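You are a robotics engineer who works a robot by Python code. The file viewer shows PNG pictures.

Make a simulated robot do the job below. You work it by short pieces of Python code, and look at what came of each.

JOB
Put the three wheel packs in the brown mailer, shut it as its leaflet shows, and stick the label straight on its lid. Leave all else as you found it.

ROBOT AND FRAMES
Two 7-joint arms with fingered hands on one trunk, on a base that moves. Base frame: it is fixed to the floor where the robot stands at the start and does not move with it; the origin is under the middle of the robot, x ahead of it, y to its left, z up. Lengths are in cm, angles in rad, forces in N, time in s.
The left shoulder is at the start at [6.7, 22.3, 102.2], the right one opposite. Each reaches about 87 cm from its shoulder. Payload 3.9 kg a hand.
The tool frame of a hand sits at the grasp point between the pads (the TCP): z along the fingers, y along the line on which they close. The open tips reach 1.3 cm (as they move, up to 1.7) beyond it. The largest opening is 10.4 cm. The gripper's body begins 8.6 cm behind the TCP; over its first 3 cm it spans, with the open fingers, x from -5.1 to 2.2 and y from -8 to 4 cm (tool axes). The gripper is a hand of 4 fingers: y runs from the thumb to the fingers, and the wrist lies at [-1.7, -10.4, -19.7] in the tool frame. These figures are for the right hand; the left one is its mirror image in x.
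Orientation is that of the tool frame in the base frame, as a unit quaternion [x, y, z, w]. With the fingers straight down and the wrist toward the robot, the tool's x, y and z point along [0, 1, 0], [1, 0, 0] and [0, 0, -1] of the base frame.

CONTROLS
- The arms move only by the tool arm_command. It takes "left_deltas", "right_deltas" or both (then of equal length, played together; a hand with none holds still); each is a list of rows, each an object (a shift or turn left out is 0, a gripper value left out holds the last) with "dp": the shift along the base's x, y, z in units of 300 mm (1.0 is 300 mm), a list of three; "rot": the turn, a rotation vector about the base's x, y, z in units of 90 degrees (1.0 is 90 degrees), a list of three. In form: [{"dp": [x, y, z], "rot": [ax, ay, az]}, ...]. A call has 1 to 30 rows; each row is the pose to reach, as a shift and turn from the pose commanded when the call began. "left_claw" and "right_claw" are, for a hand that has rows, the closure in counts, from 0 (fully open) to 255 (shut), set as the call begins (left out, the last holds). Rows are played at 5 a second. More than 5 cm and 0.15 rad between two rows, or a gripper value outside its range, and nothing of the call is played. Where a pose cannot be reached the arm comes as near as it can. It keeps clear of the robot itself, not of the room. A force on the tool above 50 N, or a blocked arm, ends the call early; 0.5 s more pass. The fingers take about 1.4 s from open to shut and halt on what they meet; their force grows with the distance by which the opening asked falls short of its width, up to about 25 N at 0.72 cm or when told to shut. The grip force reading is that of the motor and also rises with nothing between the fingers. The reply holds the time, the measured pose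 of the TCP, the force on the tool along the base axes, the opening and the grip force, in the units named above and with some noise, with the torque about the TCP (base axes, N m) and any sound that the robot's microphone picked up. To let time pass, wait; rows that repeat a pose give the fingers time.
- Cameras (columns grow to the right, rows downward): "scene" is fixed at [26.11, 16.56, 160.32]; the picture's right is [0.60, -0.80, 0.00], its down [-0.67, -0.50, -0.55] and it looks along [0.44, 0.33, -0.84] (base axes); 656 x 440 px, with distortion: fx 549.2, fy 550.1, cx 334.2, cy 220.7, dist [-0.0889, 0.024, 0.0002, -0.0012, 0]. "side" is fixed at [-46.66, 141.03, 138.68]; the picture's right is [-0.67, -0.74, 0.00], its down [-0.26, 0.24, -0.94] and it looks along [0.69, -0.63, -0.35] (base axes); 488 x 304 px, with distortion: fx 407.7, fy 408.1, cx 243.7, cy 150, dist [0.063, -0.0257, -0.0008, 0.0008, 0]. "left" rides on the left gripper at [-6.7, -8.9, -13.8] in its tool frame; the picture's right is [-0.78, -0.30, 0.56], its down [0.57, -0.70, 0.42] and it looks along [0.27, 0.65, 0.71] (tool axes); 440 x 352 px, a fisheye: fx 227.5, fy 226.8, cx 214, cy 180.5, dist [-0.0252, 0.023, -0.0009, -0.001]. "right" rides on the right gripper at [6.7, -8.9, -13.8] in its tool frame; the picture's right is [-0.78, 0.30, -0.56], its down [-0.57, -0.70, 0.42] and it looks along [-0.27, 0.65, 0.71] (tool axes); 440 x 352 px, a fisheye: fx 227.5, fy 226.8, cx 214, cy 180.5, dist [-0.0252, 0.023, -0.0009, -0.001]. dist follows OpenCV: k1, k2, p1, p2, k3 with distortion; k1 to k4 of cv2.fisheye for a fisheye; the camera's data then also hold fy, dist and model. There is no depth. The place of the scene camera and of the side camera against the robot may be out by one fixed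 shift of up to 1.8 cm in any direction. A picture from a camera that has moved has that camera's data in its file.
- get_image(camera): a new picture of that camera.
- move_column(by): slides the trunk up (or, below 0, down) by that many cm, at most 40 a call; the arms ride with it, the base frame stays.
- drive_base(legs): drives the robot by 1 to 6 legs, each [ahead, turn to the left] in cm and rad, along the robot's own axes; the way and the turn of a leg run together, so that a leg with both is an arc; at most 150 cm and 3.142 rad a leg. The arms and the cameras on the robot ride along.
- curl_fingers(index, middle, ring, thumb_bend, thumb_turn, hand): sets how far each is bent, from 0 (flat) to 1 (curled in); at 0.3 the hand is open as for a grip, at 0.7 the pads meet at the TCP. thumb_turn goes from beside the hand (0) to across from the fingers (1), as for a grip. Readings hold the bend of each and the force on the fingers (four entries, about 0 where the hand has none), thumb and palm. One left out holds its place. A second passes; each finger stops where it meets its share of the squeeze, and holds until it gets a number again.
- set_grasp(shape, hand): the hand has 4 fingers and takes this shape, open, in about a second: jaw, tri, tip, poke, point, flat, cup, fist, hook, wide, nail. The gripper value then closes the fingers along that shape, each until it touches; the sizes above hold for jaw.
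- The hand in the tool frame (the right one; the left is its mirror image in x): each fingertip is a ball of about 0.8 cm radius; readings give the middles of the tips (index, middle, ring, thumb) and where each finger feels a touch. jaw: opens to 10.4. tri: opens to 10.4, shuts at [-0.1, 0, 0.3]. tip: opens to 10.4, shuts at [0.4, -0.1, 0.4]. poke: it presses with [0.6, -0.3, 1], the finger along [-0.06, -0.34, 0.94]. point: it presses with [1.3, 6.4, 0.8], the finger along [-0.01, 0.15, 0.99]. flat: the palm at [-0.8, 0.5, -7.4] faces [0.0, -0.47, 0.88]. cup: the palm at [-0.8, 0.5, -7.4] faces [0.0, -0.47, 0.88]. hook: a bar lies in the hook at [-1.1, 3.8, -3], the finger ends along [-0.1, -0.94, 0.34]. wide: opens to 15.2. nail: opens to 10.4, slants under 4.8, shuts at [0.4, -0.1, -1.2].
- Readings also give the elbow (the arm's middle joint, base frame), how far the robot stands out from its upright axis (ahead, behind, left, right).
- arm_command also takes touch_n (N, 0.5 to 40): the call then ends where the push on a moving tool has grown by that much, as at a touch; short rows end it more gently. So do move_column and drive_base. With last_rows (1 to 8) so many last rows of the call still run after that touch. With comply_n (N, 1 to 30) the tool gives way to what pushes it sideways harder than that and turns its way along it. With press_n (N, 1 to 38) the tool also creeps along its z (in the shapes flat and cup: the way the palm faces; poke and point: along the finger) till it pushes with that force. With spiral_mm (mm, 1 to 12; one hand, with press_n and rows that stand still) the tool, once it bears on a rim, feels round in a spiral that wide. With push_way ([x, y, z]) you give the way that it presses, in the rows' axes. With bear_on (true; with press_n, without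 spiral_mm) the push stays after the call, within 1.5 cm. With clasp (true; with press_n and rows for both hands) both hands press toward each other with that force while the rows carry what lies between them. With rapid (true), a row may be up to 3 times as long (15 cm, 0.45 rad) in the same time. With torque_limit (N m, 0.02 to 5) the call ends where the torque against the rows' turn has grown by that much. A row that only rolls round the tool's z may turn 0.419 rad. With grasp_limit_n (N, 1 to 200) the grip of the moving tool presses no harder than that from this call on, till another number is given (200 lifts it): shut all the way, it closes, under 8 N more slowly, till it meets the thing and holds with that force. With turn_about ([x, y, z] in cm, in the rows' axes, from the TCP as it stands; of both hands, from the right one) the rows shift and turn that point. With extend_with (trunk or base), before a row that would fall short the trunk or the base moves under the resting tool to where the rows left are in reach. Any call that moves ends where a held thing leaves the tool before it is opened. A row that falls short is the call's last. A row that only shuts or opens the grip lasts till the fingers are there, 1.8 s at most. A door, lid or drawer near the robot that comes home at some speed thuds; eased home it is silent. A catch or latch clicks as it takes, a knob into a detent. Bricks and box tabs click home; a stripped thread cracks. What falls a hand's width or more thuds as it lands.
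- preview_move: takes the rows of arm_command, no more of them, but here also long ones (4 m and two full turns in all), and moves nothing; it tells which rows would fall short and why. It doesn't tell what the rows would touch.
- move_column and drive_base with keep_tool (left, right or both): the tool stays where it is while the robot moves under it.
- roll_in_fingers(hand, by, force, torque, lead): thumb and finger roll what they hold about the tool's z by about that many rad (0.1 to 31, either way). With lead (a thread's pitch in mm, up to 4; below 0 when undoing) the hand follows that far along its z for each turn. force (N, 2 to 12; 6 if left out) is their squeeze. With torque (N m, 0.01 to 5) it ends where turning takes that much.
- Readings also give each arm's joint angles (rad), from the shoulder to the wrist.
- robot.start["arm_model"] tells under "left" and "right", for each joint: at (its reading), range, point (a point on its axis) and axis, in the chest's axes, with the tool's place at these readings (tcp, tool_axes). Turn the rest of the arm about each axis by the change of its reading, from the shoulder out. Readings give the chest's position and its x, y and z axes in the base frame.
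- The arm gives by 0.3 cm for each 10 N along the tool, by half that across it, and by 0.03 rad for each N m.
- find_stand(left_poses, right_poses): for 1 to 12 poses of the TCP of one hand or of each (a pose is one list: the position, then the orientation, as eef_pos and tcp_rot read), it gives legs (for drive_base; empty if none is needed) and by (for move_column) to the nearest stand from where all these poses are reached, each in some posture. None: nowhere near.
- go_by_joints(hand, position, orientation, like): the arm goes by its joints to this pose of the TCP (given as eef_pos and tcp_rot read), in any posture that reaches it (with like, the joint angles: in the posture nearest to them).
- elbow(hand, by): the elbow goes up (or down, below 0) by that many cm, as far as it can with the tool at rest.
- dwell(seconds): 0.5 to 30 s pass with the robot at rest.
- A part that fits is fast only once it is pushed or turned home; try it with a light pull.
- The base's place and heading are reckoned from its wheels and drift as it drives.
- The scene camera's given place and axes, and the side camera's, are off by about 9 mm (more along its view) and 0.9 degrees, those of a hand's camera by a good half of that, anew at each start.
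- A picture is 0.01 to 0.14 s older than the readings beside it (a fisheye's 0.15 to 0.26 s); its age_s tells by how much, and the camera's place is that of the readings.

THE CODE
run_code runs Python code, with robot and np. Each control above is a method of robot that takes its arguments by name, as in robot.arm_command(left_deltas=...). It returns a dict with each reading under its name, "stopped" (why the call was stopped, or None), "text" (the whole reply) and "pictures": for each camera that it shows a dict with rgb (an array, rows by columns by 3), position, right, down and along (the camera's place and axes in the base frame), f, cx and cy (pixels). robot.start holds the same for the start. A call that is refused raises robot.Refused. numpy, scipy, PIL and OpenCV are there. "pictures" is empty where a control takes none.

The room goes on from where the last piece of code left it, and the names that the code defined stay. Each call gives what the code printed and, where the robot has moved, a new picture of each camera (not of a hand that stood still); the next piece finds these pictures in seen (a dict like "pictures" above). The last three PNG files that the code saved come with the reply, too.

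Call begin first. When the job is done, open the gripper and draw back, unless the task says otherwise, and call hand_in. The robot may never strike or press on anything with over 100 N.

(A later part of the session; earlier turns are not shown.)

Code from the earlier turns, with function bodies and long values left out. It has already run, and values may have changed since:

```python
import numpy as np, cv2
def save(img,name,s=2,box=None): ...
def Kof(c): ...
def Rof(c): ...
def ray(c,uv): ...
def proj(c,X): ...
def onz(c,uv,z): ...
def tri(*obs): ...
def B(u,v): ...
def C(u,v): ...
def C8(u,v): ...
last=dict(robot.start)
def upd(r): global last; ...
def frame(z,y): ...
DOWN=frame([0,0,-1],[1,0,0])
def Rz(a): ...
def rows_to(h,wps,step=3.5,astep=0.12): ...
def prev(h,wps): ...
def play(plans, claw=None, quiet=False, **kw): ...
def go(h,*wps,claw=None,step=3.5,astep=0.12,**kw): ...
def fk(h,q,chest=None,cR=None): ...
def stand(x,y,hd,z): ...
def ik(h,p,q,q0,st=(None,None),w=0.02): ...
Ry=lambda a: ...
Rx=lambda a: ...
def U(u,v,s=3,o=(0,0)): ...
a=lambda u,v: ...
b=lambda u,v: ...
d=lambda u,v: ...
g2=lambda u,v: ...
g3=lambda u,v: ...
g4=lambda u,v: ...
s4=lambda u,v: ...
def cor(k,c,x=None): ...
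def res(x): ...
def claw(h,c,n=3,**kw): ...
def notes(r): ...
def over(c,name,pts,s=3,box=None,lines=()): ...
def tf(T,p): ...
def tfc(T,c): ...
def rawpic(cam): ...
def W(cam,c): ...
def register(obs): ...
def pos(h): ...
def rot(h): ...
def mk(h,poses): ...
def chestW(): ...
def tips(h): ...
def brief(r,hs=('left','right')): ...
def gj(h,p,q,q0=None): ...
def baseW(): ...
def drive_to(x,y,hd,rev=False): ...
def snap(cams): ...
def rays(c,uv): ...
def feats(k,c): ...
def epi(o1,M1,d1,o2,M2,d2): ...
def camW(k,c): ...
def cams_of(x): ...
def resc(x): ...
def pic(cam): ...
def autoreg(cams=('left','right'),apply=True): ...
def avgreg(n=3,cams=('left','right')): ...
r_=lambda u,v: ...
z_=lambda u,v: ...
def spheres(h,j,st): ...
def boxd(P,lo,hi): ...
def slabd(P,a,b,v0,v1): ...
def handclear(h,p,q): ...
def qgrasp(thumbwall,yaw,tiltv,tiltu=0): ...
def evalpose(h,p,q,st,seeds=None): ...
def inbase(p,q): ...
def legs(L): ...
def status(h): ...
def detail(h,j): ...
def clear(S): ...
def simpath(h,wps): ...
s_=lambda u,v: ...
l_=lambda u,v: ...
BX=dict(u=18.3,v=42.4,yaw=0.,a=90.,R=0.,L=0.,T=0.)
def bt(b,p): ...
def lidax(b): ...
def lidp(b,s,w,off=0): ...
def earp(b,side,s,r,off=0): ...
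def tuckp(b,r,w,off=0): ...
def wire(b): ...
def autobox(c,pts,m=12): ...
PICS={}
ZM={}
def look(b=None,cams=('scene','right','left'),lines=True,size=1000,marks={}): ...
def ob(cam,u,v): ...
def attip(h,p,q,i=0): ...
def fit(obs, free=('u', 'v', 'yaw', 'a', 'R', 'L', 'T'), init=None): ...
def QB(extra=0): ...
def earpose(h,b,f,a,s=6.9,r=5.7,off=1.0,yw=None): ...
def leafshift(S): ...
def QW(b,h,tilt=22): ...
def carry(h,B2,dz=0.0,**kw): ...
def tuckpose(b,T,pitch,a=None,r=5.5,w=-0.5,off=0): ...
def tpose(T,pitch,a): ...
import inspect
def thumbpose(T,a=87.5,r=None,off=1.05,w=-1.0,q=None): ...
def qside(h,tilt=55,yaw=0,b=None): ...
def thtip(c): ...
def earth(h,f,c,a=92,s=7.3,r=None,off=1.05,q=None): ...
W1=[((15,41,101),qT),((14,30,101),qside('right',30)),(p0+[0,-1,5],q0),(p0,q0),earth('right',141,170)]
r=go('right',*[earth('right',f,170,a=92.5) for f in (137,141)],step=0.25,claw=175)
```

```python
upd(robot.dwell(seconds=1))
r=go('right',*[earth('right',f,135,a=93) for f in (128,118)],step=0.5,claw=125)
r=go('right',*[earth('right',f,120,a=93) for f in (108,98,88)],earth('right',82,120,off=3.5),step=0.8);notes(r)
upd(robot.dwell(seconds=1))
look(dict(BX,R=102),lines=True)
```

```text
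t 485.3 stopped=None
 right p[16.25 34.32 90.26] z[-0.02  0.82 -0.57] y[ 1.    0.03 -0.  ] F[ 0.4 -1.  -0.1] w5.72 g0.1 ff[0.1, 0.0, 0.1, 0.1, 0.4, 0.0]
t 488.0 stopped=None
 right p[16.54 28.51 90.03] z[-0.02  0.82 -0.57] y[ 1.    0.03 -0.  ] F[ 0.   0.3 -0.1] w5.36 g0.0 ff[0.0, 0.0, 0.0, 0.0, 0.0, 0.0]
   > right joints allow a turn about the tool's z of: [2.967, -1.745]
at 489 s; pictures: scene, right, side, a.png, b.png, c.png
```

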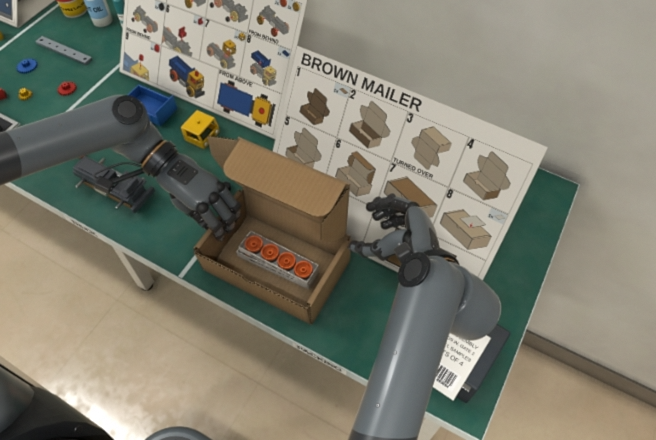

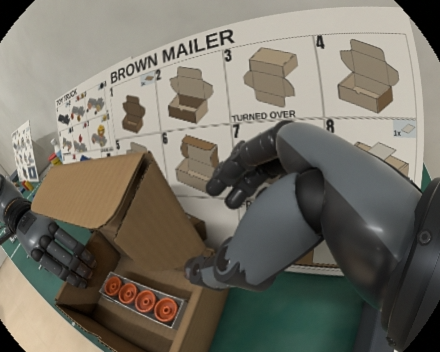

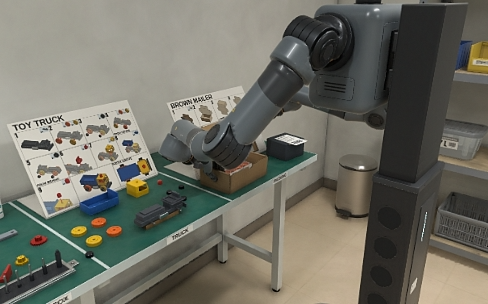

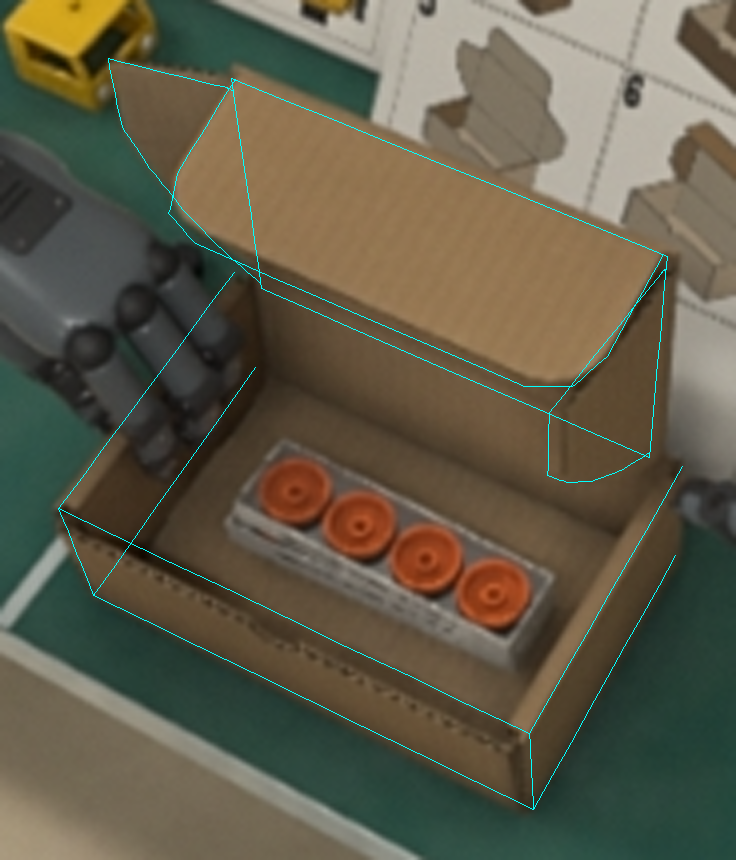

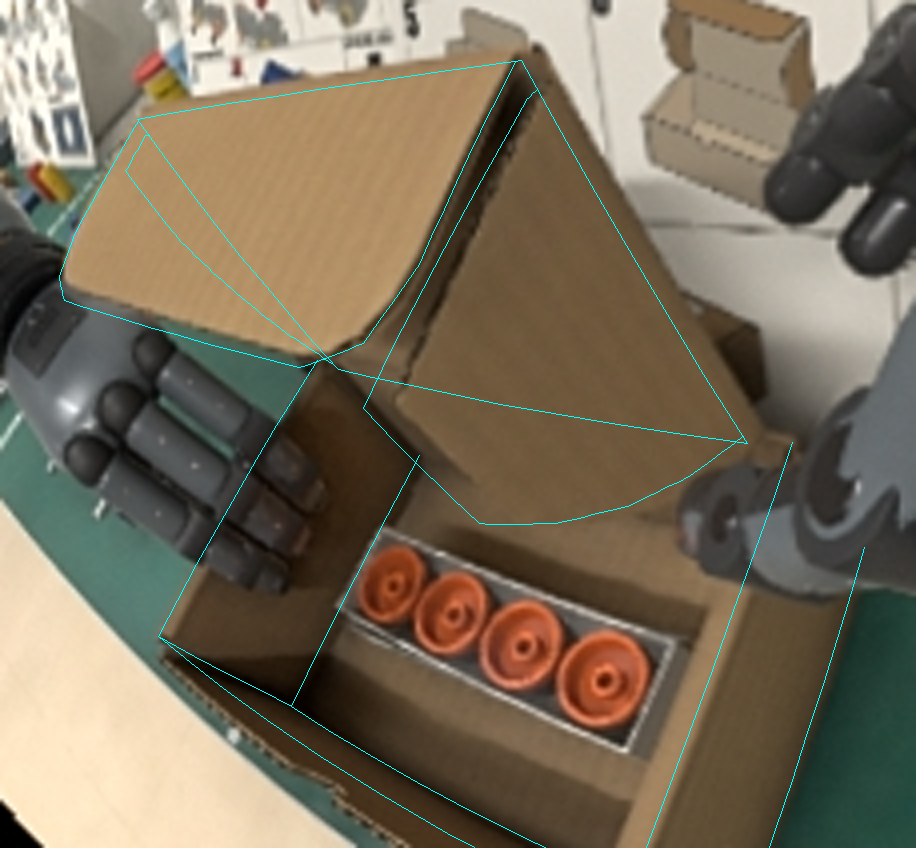

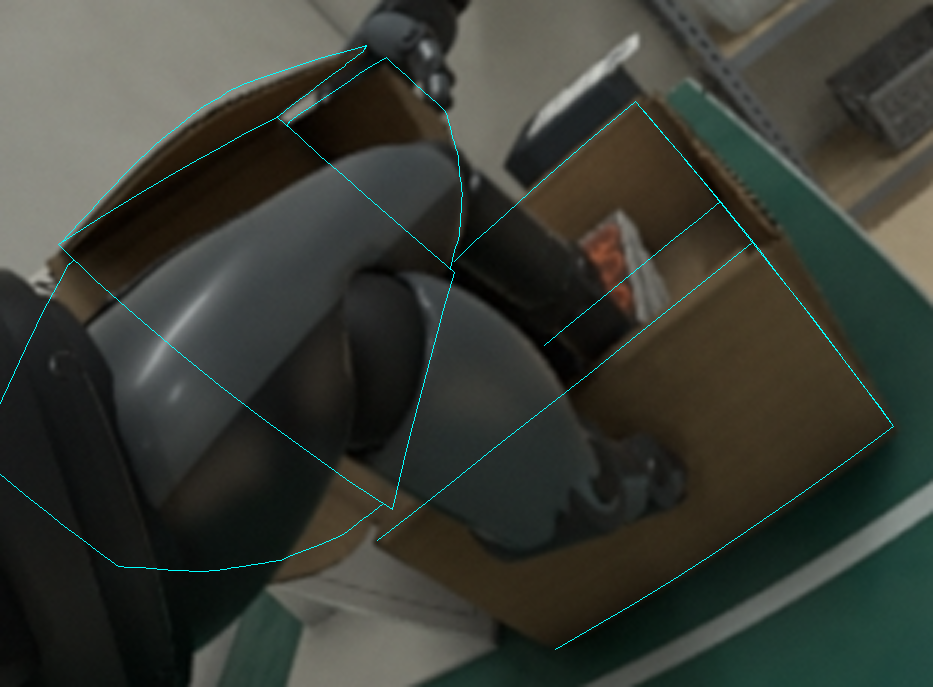

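```python
fit({'right':{'TR':(535,46),'R1':(400,395),'R2':(505,515)},'left':{'TL':(50,262),'R1':(380,66),'KR':(362,56),'FLb':(893,428)},'scene':{'TR':(677,252),'TL':(236,65),'L1':(112,60),'R1':(565,405),'R2':(563,472),'FRb':(525,811),'FLb':(88,592)}},free=('u','v','yaw','a','T','R','L'),init=dict(R=99,a=95))
for uv in [(380,530),(678,640),(628,748),(340,605)]:
    p=onz(PICS['right'],U(*uv,*ZM['right']),80.0);print(p.round(1),Rz(-BX['yaw']).apply(p-[BX['u'],BX['v'],0]).round(1))
for uv in [(285,441),(552,575),(510,640),(232,505)]:
    p=onz(PICS['scene'],U(*uv,*ZM['scene']),80.0);print(p.round(1),Rz(-BX['yaw']).apply(p-[BX['u'],BX['v'],0]).round(1))
print(tuckp(BX,6.8,0),earp(BX,'R',10.3,6.7),earp(BX,'R',6.25,6.7))
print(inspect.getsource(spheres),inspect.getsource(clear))
```

```text
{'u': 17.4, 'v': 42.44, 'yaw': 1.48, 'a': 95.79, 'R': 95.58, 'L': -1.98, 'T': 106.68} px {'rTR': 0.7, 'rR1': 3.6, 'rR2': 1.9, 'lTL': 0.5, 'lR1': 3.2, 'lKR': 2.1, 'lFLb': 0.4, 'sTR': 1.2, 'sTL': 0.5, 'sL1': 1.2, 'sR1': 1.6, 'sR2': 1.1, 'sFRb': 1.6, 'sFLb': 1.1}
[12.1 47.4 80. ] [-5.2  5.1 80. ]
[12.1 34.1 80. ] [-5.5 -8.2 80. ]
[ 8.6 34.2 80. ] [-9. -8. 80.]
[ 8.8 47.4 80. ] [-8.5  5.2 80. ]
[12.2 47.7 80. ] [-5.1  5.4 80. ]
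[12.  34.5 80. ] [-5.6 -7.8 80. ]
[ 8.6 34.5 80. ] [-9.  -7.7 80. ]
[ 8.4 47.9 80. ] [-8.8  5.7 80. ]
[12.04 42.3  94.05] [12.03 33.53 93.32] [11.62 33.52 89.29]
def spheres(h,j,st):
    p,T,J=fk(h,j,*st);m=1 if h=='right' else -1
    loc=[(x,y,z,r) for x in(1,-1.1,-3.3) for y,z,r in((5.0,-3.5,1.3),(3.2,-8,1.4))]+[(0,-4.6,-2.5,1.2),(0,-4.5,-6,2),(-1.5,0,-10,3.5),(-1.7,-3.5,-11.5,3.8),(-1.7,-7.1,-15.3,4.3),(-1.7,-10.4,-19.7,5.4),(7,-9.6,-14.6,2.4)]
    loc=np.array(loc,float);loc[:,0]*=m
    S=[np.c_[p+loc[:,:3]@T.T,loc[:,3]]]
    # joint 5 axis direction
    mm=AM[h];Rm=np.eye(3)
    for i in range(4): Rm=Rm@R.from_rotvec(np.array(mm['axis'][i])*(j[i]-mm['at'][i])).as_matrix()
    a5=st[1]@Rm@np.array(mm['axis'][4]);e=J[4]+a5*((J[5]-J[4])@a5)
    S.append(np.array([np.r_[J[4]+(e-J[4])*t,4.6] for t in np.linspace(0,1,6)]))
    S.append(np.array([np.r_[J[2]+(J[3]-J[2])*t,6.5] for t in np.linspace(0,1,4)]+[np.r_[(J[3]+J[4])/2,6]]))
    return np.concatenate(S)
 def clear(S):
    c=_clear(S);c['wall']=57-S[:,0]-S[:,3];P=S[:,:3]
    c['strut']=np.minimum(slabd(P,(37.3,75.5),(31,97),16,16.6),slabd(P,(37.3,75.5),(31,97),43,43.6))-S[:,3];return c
at 489 s; pictures: none, as the robot has not moved
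```

```python
qH=Rz(BX['yaw'])*Ry(-20)*DOWN
th=np.array([0,-0.9,0.3])
pH=bt(BX,[-7.2,-1.0,80.85])-qH.apply(th);print(pH)
W2=[((14,24,94),qside('right',50)),((7,29,96),qH*Rz(0)),((6.5,40.9,93),qH),((7.8,41.1,87),qH),(pH+[-0.6,0,1.6],qH)]
prev('right',W2);simpath('right',W2)
```

```text
[10.97 41.27 81.44]
every row is in reach
right fingertips at the last pose, as now bent (base frame): [[58.7, 49.6, 83.8], [59.1, 47.5, 83.9], [59.3, 45.3, 84.2], [52.3, 47.5, 81.5]]
[15.3 26.3 92. ] e0.0 [-0.03  0.38 -0.06  1.89  1.11 -1.01  0.32] [-30.  10. 101.] {'wall': 35.3, 'leaf': 4.8, 'strut': 11.0}
[14. 24. 94.] e0.0 [-0.07  0.42 -0.02  1.98  1.11 -1.06  0.35] [-31.   9. 101.] {'wall': 36.6, 'leaf': 7.0, 'strut': 11.0}
[12.6 25.  94.4] e0.0 [-0.14  0.4  -0.1   2.12  0.83 -1.03  0.41] [-33.  10. 101.] {'wall': 38.1, 'leaf': 9.2, 'strut': 12.4}
[11.2 26.  94.8] e0.0 [-0.2   0.36 -0.2   2.23  0.52 -1.03  0.46] [-35.  11. 101.] {'wall': 39.8, 'leaf': 11.4, 'strut': 14.2}
[ 9.8 27.  95.2] e0.0 [-0.26  0.32 -0.32  2.3   0.2  -1.03  0.49] [-37.  13. 100.] {'wall': 41.5, 'leaf': 13.6, 'strut': 16.3}
[ 8.4 28.  95.6] e0.0 [-0.32  0.27 -0.46  2.33 -0.14 -1.02  0.51] [-39.  14. 100.] {'wall': 43.3, 'leaf': 15.9, 'strut': 18.6}
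[ 7. 29. 96.] e0.0 [-0.37  0.24 -0.59  2.31 -0.47 -1.    0.55] [-41.  16. 101.] {'wall': 45.1, 'leaf': 18.1, 'strut': 21.1}
[ 6.8 33.  95. ] e0.0 [-0.35  0.17 -0.68  2.23 -0.6  -1.    0.61] [-40.  18. 100.] {'wall': 45.3, 'leaf': 17.7, 'strut': 21.1}
[ 6.7 36.9 94. ] e0.0 [-0.34  0.1  -0.76  2.14 -0.72 -1.    0.68] [-40.  20. 100.] {'wall': 45.4, 'leaf': 17.4, 'strut': 19.9}
[ 6.5 40.9 93. ] e0.0 [-0.32  0.04 -0.83  2.04 -0.82 -1.    0.75] [-39.  22. 100.] {'wall': 45.6, 'leaf': 17.0, 'strut': 19.5}
[ 7.2 41.  90. ] e0.0 [-0.31  0.04 -0.8   1.95 -0.84 -0.92  0.82] [-39.  22. 100.] {'wall': 45.0, 'leaf': 14.9, 'strut': 18.9}
[ 7.8 41.1 87. ] e0.0 [-0.3   0.05 -0.78  1.85 -0.87 -0.85  0.89] [-38.  22. 100.] {'wall': 44.3, 'leaf': 12.8, 'strut': 18.8}
[10.4 41.3 83. ] e0.0 [-0.22  0.03 -0.73  1.67 -0.89 -0.76  0.99] [-36.  22.  99.] {'wall': 41.7, 'leaf': 8.6, 'strut': 17.4}
at 489 s; pictures: scene, side
```

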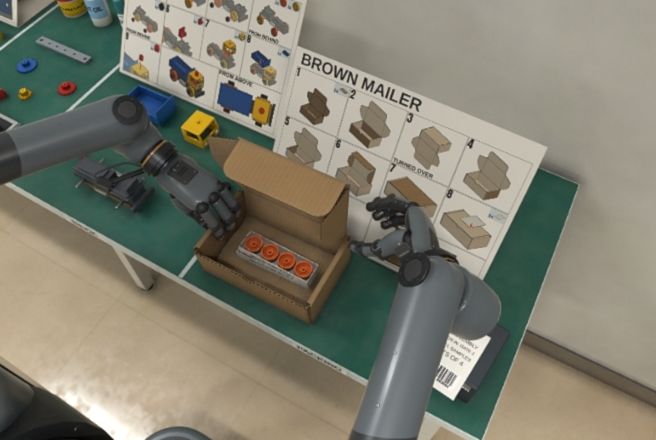

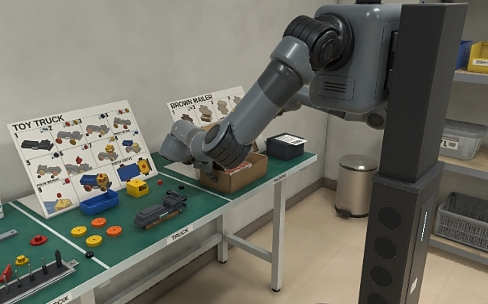

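```python
r=go('right',*W2[:2],claw=255,grasp_limit_n=15)
r=go('right',*W2[2:],step=2.0);notes(r);print(tips('right').round(1))
look(BX,lines=False)
```

```text
t 491.5 stopped=None
 right p[ 6.92 28.79 96.01] z[ 0.34  0.   -0.94] y[0.94 0.03 0.34] F[0.7 0.5 0.2] w0.02 g15.3 ff[0.0, 0.0, 0.0, 0.0, 0.1, 0.0]
t 494.8 stopped=None
 right p[10.31 41.3  83.03] z[ 0.34  0.02 -0.94] y[0.94 0.03 0.34] F[-0.6  1.1 -0.2] w0.02 g15.0 ff[0.0, 0.1, 0.0, 0.0, 0.1, 0.0]
   > right joints allow a turn about the tool's z of: [0.698, -2.094]
[[10.7 42.  82.8]
 [10.6 40.3 82.8]
 [10.8 38.3 83.2]
 [ 9.9 41.2 82.7]]
at 495 s; pictures: scene, right, side, a.png, b.png, c.png
```

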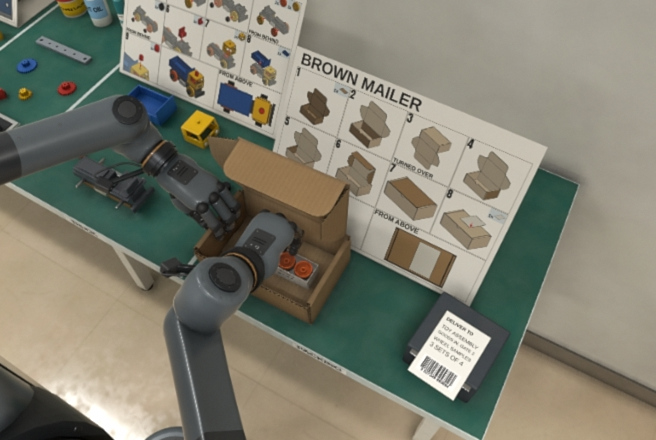

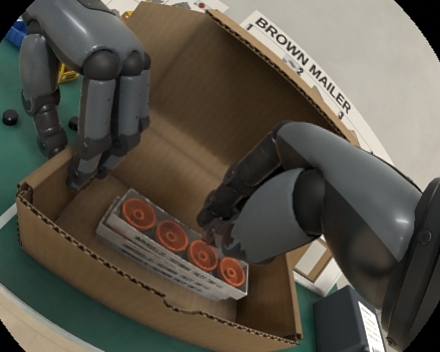

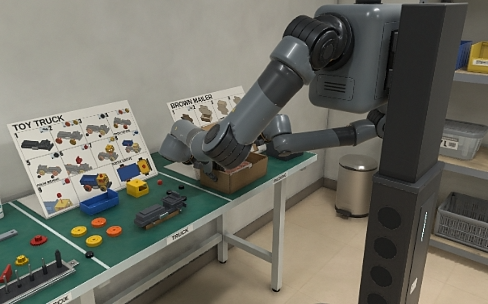

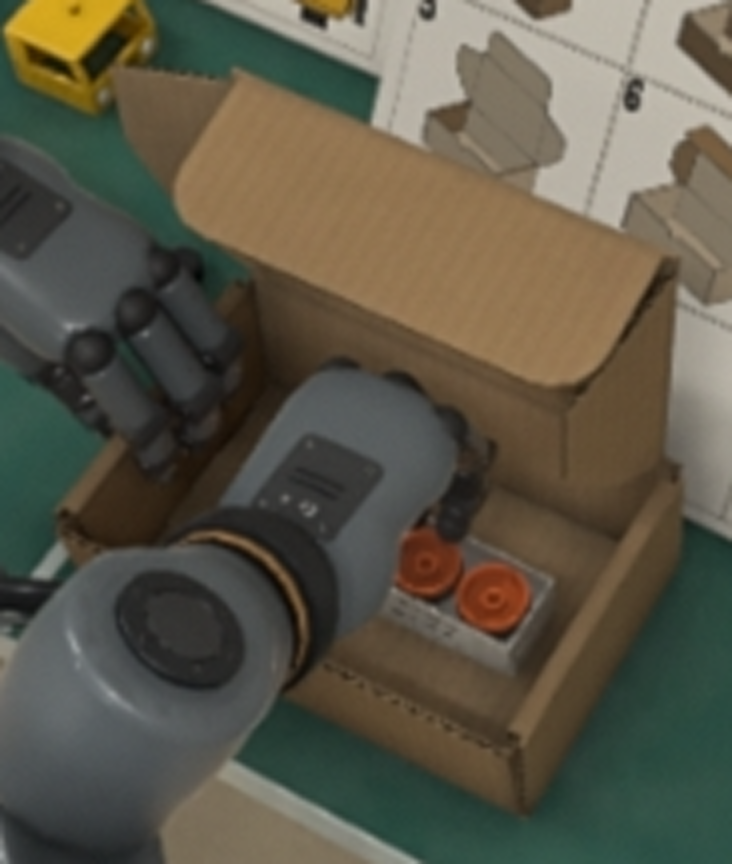

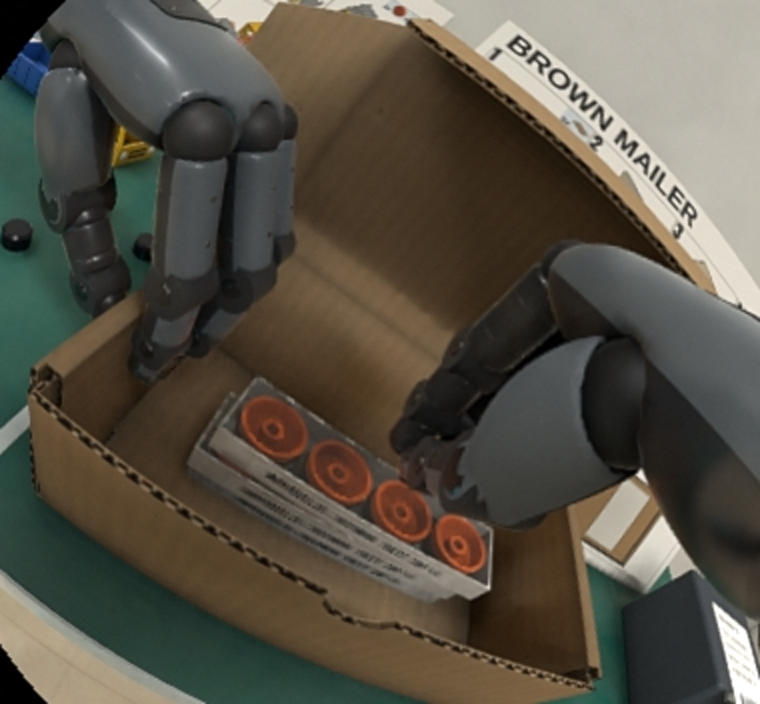

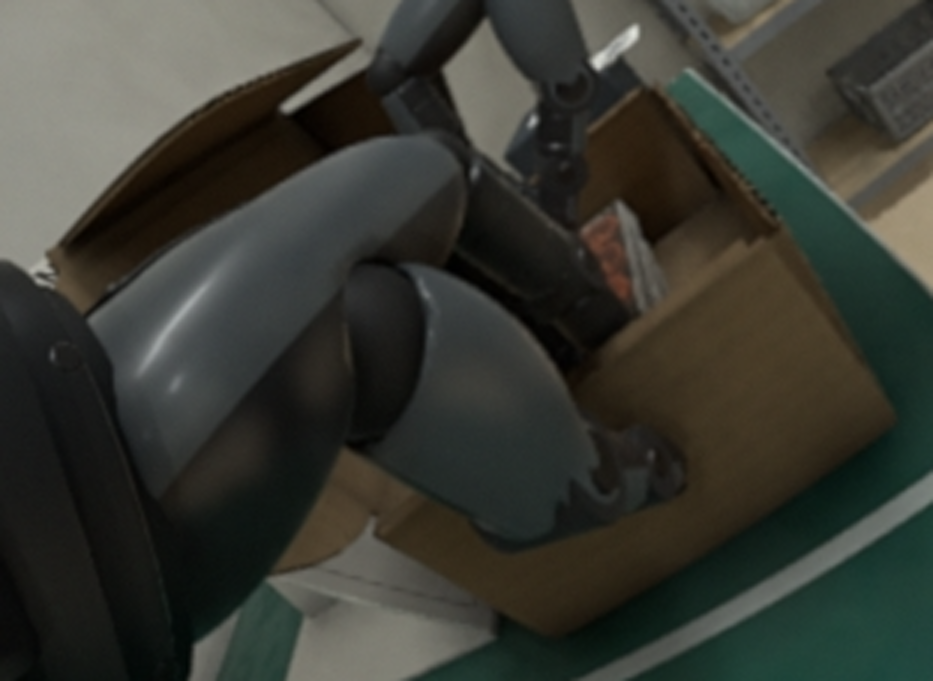

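```python
p=pos('right');r=go('right',(p+[0.05,0,-2.6],None),step=0.3,touch_n=2.5);notes(r)
if r['stopped']:
    r=upd(robot.arm_command(right_deltas=[{}]*8,press_n=14,bear_on=True,push_way=[0,0,-1]));brief(r);notes(r);print(tips('right').round(1))
```

```text
t 497.2 stopped=stopped in row 9 (right hand): the force on the tool changed by as much as was asked; the commanded pose now lies on the row's line, as far along as the tool got
 right p[10.26 41.4  80.96] z[ 0.34  0.02 -0.94] y[0.94 0.03 0.34] F[ 0.7 -1.   0.1] w0.02 g14.9 ff[0.1, 0.0, 0.0, 0.0, 0.0, 0.0]
  !! right off by 0.55 cm 0.000 rad
   > right joints allow a turn about the tool's z of: [0.698, -2.094]
   > stopped in row 9 (right hand): the force on the tool changed by as much as was asked; the commanded pose now lies on the row's line, as far along as the tool got
t 499.0 stopped=None
 left p[ 9.42 52.7  80.25] z[-0.01 -0.37 -0.93] y[-0.05 -0.93  0.37] F[ 1.7 -0.2 13. ] w0.52 g21.8 ff[16.5, 7.0, 2.8, 0.0, 26.0, 0.0]
 right p[10.37 41.5  80.68] z[ 0.35  0.02 -0.94] y[0.94 0.03 0.35] F[-1.9 -2.6 14.8] w0.02 g15.1 ff[0.0, 0.1, 0.0, 0.0, 29.6, 0.0]
   > right joints allow a turn about the tool's z of: [0.698, -4.363]
[[10.9 42.3 80.5]
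 [11.  40.5 80.5]
 [10.9 38.4 80.8]
 [10.2 41.4 80.5]]
at 499 s; pictures: scene, right, side
```

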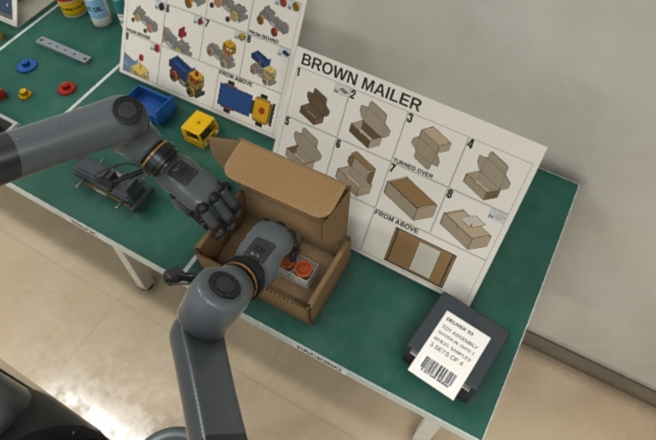

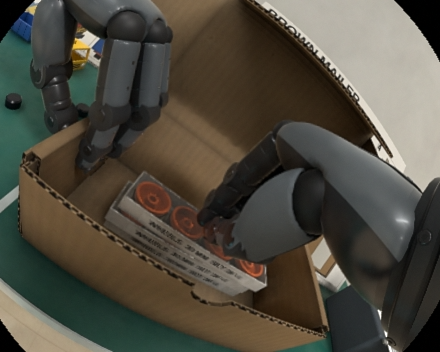

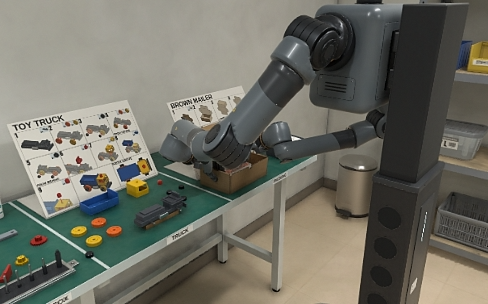

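```python
claw('left',185,n=4);brief(last)
p=pos('left');print(tips('left').round(1))
r=go('left',(p+[-0.5,0.3,1.8],None),(p+[-2,0.9,4.6],None),(p+[-2.5,6,7],None),step=1.2);notes(r);brief(last,['right'])
qL=qside('left')
def idxtip(c): return np.array([-0.96,(10.4*(1-c/255)+1.6)/2-0.08,0.45])
def earidx(f,a=95,c=120,s=7.6,r=None,off=1.05):
    r=np.interp(f,[0,115],[5.9,5.0]) if r is None else r
    return earp(dict(BX,L=f,a=a),'L',s,r,off)-qL.apply(idxtip(c)),qL
for f in (0,30,60,90,115): print(f,earidx(f)[0].round(1))
p0,_=earidx(-2,off=2.0)
W3=[((9,64,92),qL),(p0+[0,6,2],qL),(p0,qL),earidx(60),earidx(115),earth('left',141,170)]
prev('left',W3);simpath('left',W3)
```

```text
t 501.6 stopped=None
 left p[ 9.39 52.8  79.49] z[-0.02 -0.37 -0.93] y[-0.05 -0.93  0.37] F[-0.2 -0.5  0.1] w2.75 g0.0 ff[0.0, 0.1, 0.1, 0.0, 0.0, 0.1]
 right p[10.42 41.48 80.67] z[ 0.35  0.02 -0.94] y[0.94 0.02 0.35] F[-3.4 -0.2 13.8] w0.02 g15.1 ff[0.0, 0.0, 0.0, 0.1, 28.3, 0.0]
[[ 8.3 50.7 80. ]
 [10.3 50.6 79.9]
 [12.5 50.6 80.3]
 [ 9.4 54.8 78.3]]
t 504.0 stopped=None
 left p[ 6.86 58.76 86.42] z[-0.02 -0.37 -0.93] y[-0.05 -0.93  0.37] F[0.2 0.6 0.3] w2.75 g0.0 ff[0.0, 0.0, 0.0, 0.0, 0.0, 0.1]
   > left joints allow a turn about the tool's z of: [2.269, -3.142]
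t 504.0 stopped=None
 right p[10.34 41.51 80.62] z[ 0.35  0.02 -0.94] y[0.94 0.02 0.35] F[-2.6 -1.7 13.7] w0.02 g14.6 ff[0.0, 0.0, 0.1, 0.0, 28.1, 0.1]
0 [15.2 58.6 89.4]
30 [12.3 58.1 89.6]
60 [10.1 56.2 89.8]
90 [ 9.1 53.6 89.9]
115 [ 9.4 51.4 89.9]
every row is in reach
left fingertips at the last pose, as now bent (base frame): [[62.7, 56.1, 90.6], [62.5, 57.2, 88.9], [62.3, 58.7, 87.5], [58.1, 56.0, 89.9]]
[ 7.1 59.3 87. ] e0.0 [ 0.13  0.86 -0.36  1.74  1.89 -1.15 -1.25] [-24.  86. 109.] {'wall': 43.0, 'leaf': 14.0, 'strut': 22.6}
[ 7.3 59.9 87.7] e0.0 [ 0.08  0.87 -0.32  1.75  1.93 -1.09 -1.13] [-26.  87. 109.] {'wall': 43.4, 'leaf': 13.9, 'strut': 22.6}
[ 7.6 60.5 88.3] e0.0 [ 0.04  0.88 -0.29  1.76  1.96 -1.02 -0.99] [-27.  87. 109.] {'wall': 42.5, 'leaf': 14.1, 'strut': 22.8}
[ 7.8 61.1 88.9] e0.0 [-0.01  0.9  -0.26  1.79  1.98 -0.94 -0.84] [-28.  87. 109.] {'wall': 41.8, 'leaf': 14.6, 'strut': 23.5}
[ 8.  61.7 89.5] e0.0 [-0.06  0.93 -0.24  1.83  1.99 -0.84 -0.68] [-29.  88. 110.] {'wall': 41.3, 'leaf': 15.4, 'strut': 24.3}
[ 8.3 62.3 90.1] e0.0 [-0.11  0.97 -0.24  1.88  1.98 -0.73 -0.5 ] [-31.  89. 111.] {'wall': 41.1, 'leaf': 16.4, 'strut': 24.7}
[ 8.5 62.8 90.8] e0.0 [-0.15  1.03 -0.25  1.94  1.96 -0.6  -0.29] [-31.  90. 112.] {'wall': 41.1, 'leaf': 17.5, 'strut': 25.2}
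[ 8.8 63.4 91.4] e0.0 [-0.18  1.12 -0.29  2.    1.92 -0.44 -0.05] [-32.  91. 115.] {'wall': 41.4, 'leaf': 18.3, 'strut': 26.0}
[ 9. 64. 92.] e0.0 [-0.15  1.28 -0.42  2.07  1.84 -0.23  0.28] [-31.  93. 119.] {'wall': 41.8, 'leaf': 19.2, 'strut': 27.0}
[12.7 64.3 91.6] e0.0 [-0.02  1.21 -0.47  1.96  1.83 -0.3   0.28] [-28.  92. 117.] {'wall': 38.1, 'leaf': 17.4, 'strut': 25.2}
[16.4 64.6 91.3] e0.0 [ 0.09  1.12 -0.49  1.82  1.84 -0.38  0.26] [-26.  91. 115.] {'wall': 34.4, 'leaf': 16.0, 'strut': 23.9}
[16.4 61.6 90.3] e0.0 [ 0.14  1.1  -0.6   1.85  1.67 -0.29  0.41] [-25.  90. 114.] {'wall': 34.4, 'leaf': 13.1, 'strut': 21.3}
[16.4 58.6 89.3] e0.0 [ 0.14  1.01 -0.64  1.85  1.4  -0.28  0.61] [-25.  89. 112.] {'wall': 34.4, 'leaf': 10.2, 'strut': 18.8}
[13.2 57.4 89.5] e0.0 [ 0.    0.98 -0.57  1.96  1.19 -0.3   0.73] [-28.  88. 111.] {'wall': 37.5, 'leaf': 11.0, 'strut': 19.6}
[10.1 56.2 89.8] e0.0 [-0.12  0.93 -0.52  2.05  1.04 -0.33  0.8 ] [-31.  88. 110.] {'wall': 40.7, 'leaf': 12.4, 'strut': 20.8}
[ 9.4 51.4 89.9] e0.0 [-0.15  0.74 -0.52  2.07  0.79 -0.44  0.89] [-32.  84. 106.] {'wall': 41.4, 'leaf': 10.3, 'strut': 18.4}
[12.8 50.2 90. ] e0.0 [-0.04  0.68 -0.54  1.98  0.79 -0.47  0.89] [-29.  82. 105.] {'wall': 38.0, 'leaf': 7.1, 'strut': 15.0}
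[16.2 49.  90. ] e0.0 [ 0.07  0.64 -0.56  1.88  0.81 -0.49  0.89] [-26.  81. 104.] {'wall': 34.6, 'leaf': 4.1, 'strut': 11.6}
at 504 s; pictures: scene, left, side
```

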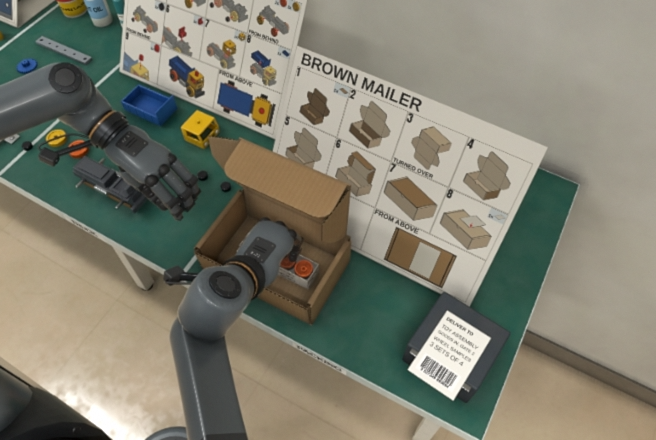

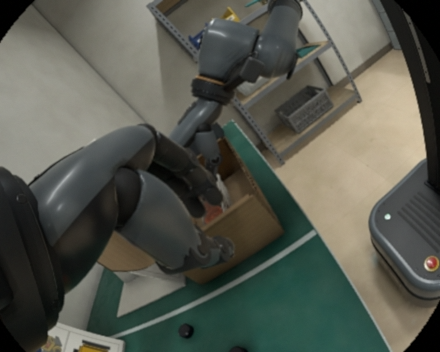

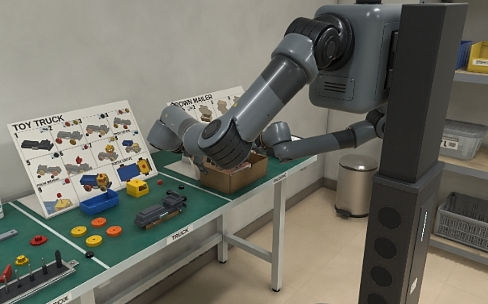

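```python
r=go('left',W3[0],claw=120,grasp_limit_n=10)
r=go('left',W3[1],W3[2],step=2.5);notes(r);brief(last,['right']);print(last['left_fingertips'],tips('left').round(1));status('left')
look(BX,lines=True)
```

```text
t 507.4 stopped=None
 left p[ 8.94 64.01 92.05] z[ 0.02 -0.82 -0.57] y[1.   0.02 0.  ] F[ 0.8  0.1 -0.6] w5.47 g0.0 ff[0.0, 0.0, 0.0, 0.0, 0.0, 0.0]
t 509.1 stopped=None
 left p[16.47 58.7  89.2 ] z[ 0.02 -0.82 -0.57] y[ 1.    0.03 -0.  ] F[ 0.4  0.3 -0.4] w5.47 g0.1 ff[0.0, 0.1, 0.0, 0.0, 0.1, 0.0]
   > left joints allow a turn about the tool's z of: [0.0, 0.0]
t 509.1 stopped=None
 right p[10.36 41.56 80.58] z[ 0.35  0.02 -0.94] y[0.94 0.02 0.35] F[-1.7 -0.8 13.7] w0.02 g15.2 ff[0.0, 0.1, 0.0, 0.0, 29.3, 0.0]
[[-0.99, 3.49, 0.37], [1.14, 3.47, 0.34], [3.3, 3.58, -0.04], [0.09, -3.64, 0.28]] [[20.  57.9 89.8]
 [19.9 59.2 88.1]
 [20.  60.7 86.5]
 [12.8 58.4 89. ]]
left j [ 0.2   1.07 -0.73  1.86  1.41 -0.2   0.65] elbow [-23.  89. 113.] {'wall': 34.5, 'leaf': 10.2, 'strut': 18.9, 'leaf2': 19.1, 'table': 12.2, 'lid': 1.8, 'printer': 43.0} chest z 128.08
at 509 s; pictures: scene, left, side, a.png, b.png, c.png
```

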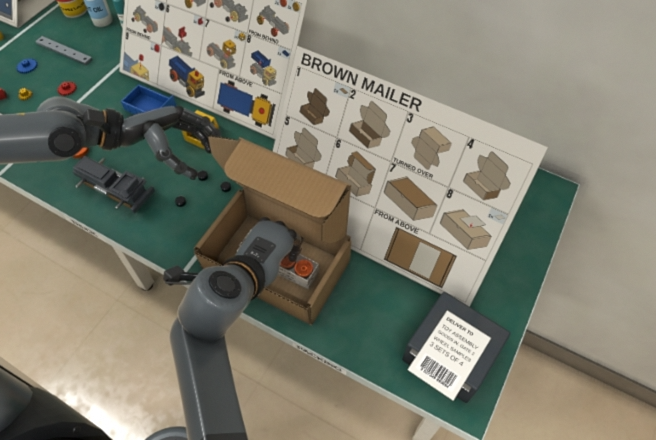

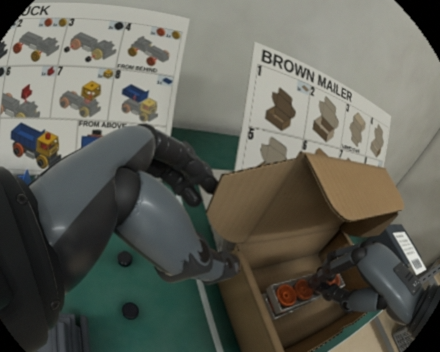

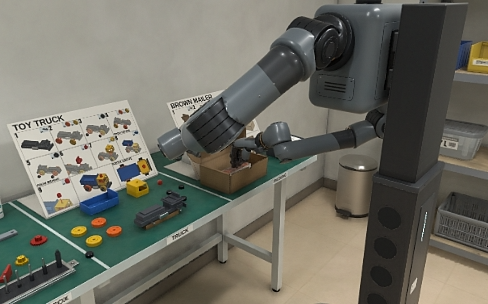

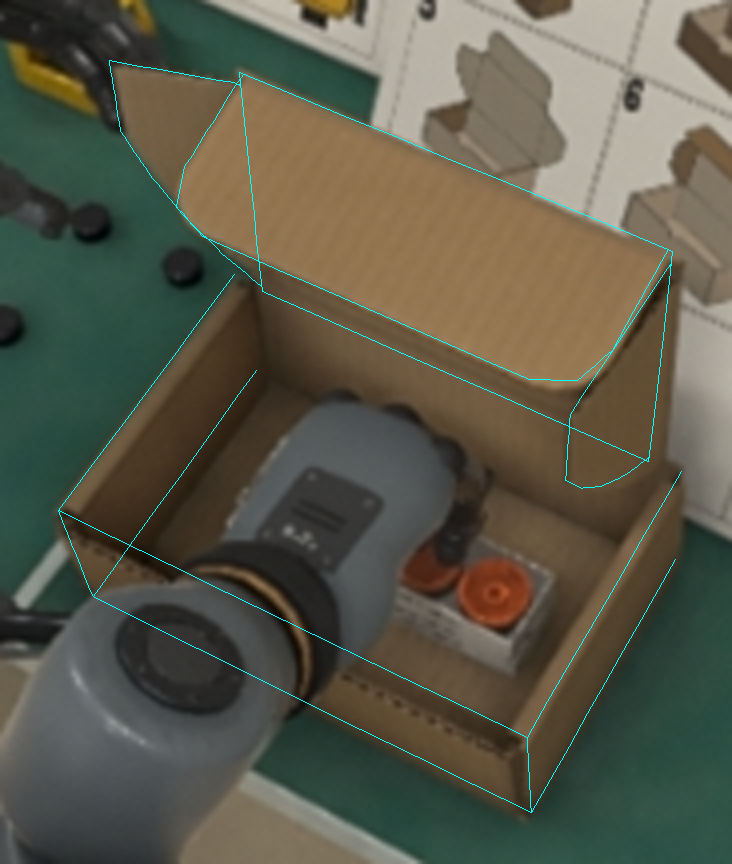

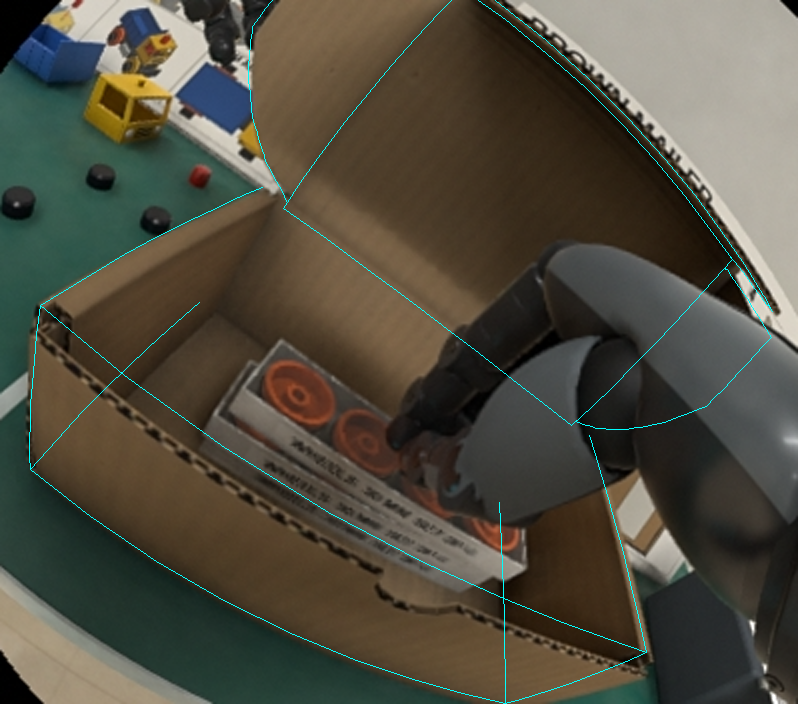

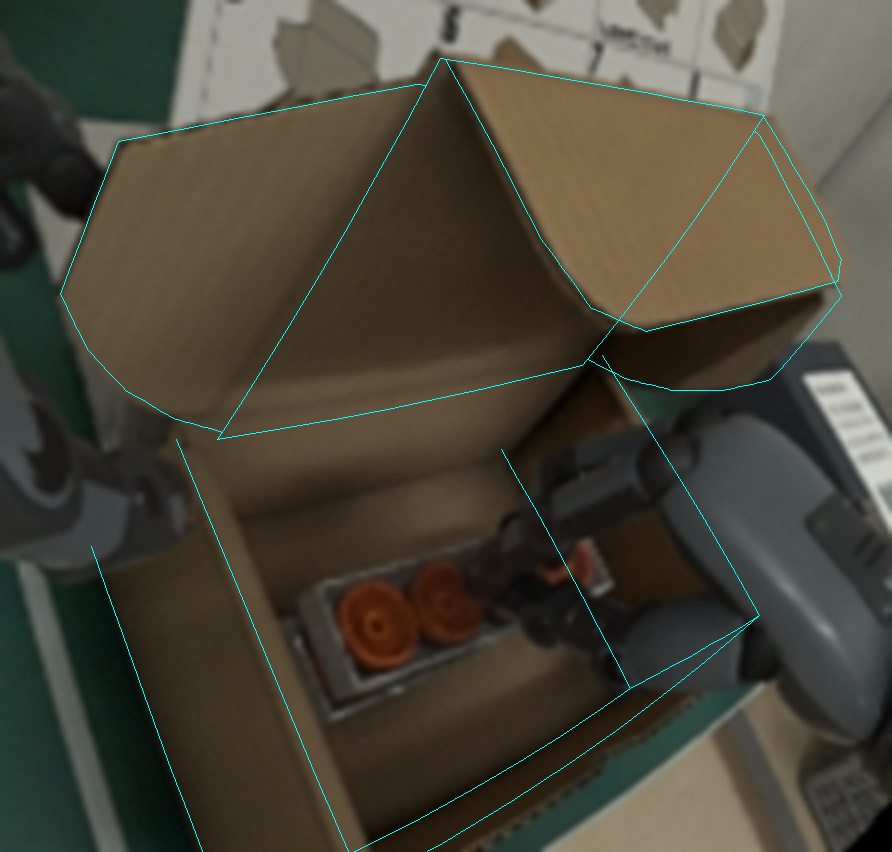

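```python
aa=lambda f: np.interp(f,[0,25,55,90,115],[95.5,88,89,93,95])
rr=lambda f: np.interp(f,[0,115],[5.6,5.0])
r=go('left',earidx(-2,off=2.0,r=5.6),*[earidx(f,a=aa(f),r=rr(f)) for f in (0,8,16,25,34,43,52,61,70)],step=0.8);notes(r);brief(last,['right'])
look(dict(BX,L=68,a=90),lines=True)
```

```text
t 512.8 stopped=None
 left p[ 8.98 55.21 89.54] z[ 0.02 -0.82 -0.57] y[ 1.    0.03 -0.  ] F[ 1.1  1.6 -0.4] w5.42 g0.1 ff[1.7, 0.1, 0.1, 0.0, 0.0, 0.0]
   > left joints allow a turn about the tool's z of: [0.175, -2.443]
t 512.8 stopped=None
 right p[10.32 41.68 80.6 ] z[ 0.35  0.02 -0.94] y[0.94 0.02 0.35] F[-1.7 -0.8 13.2] w0.02 g14.6 ff[0.0, 0.1, 0.0, 0.1, 29.4, 0.0]
at 513 s; pictures: scene, left, side, a.png, b.png, c.png
```

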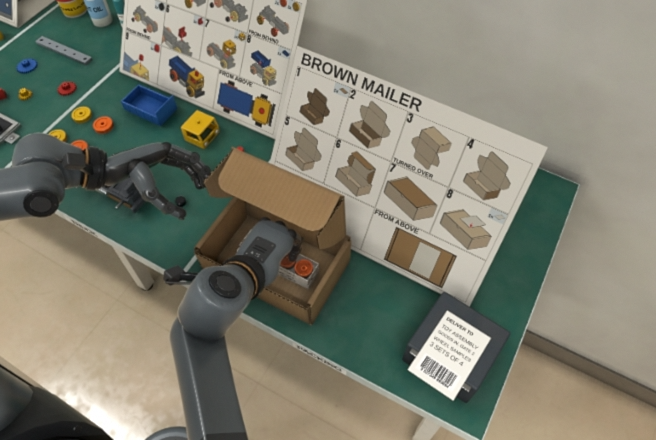

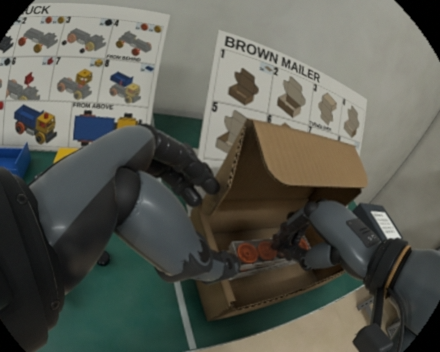

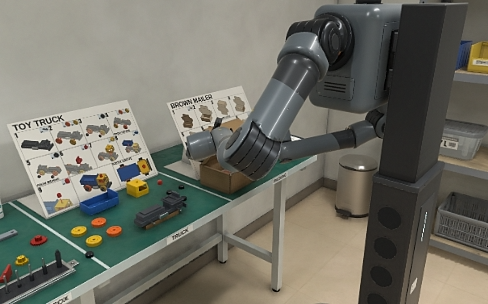

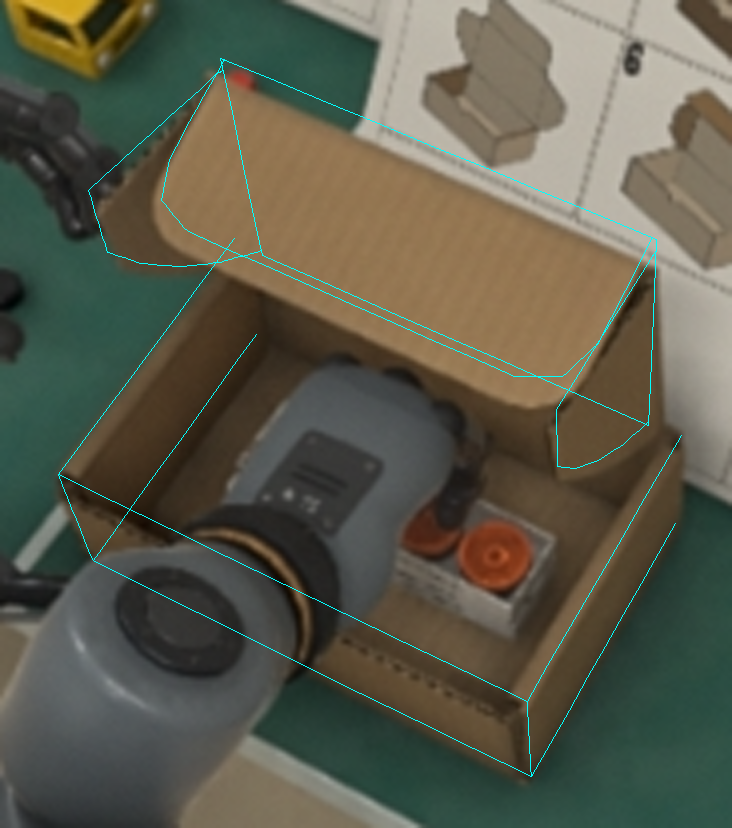

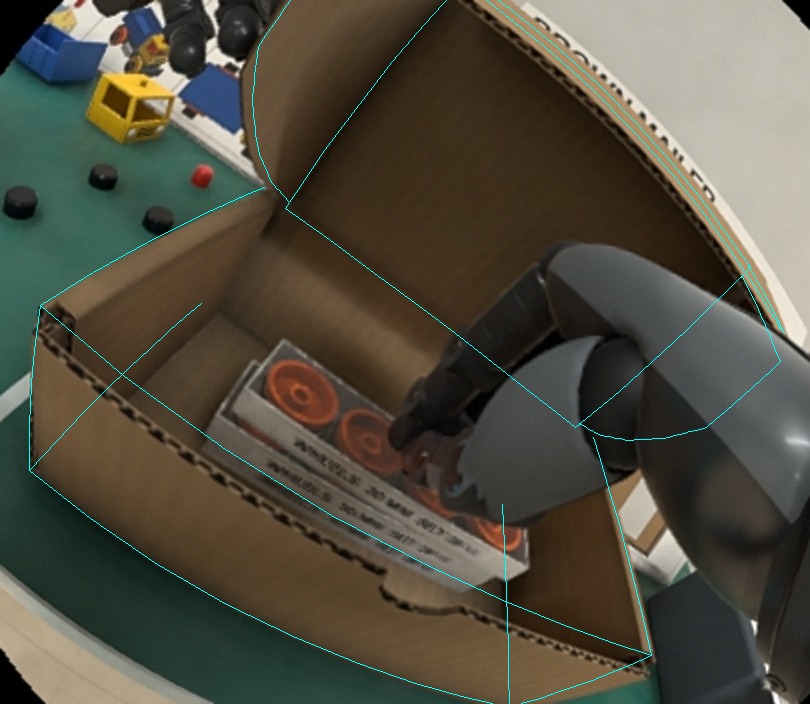

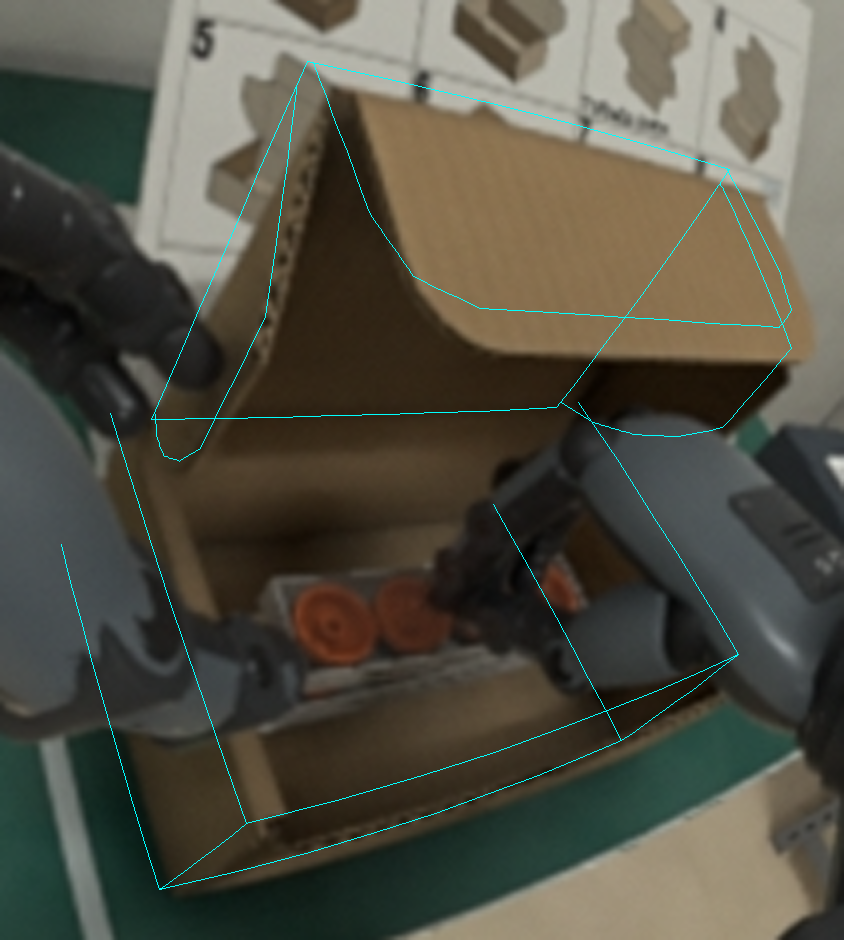

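```python
r=go('left',*[earidx(f,a=a,r=5.1) for f,a in ((79,91),(88,92),(97,93),(105,93.5),(113,94),(120,94))],step=0.7);notes(r);brief(last,['right'])
look(dict(BX,L=120,a=91),lines=True)
```

```text
t 515.2 stopped=None
 left p[ 9.4  51.06 89.83] z[ 0.02 -0.82 -0.57] y[ 1.    0.02 -0.  ] F[-0.1  1.   0.6] w5.43 g0.2 ff[1.3, 0.1, 0.0, 0.1, 0.0, 0.1]
   > left joints allow a turn about the tool's z of: [6.283, -2.443]
t 515.2 stopped=None
 right p[10.31 41.69 80.6 ] z[ 0.35  0.02 -0.94] y[0.94 0.02 0.35] F[-1.6 -1.  12.9] w0.02 g15.1 ff[0.0, 0.0, 0.0, 0.0, 29.0, 0.0]
at 515 s; pictures: scene, left, side, a.png, b.png, c.png
```

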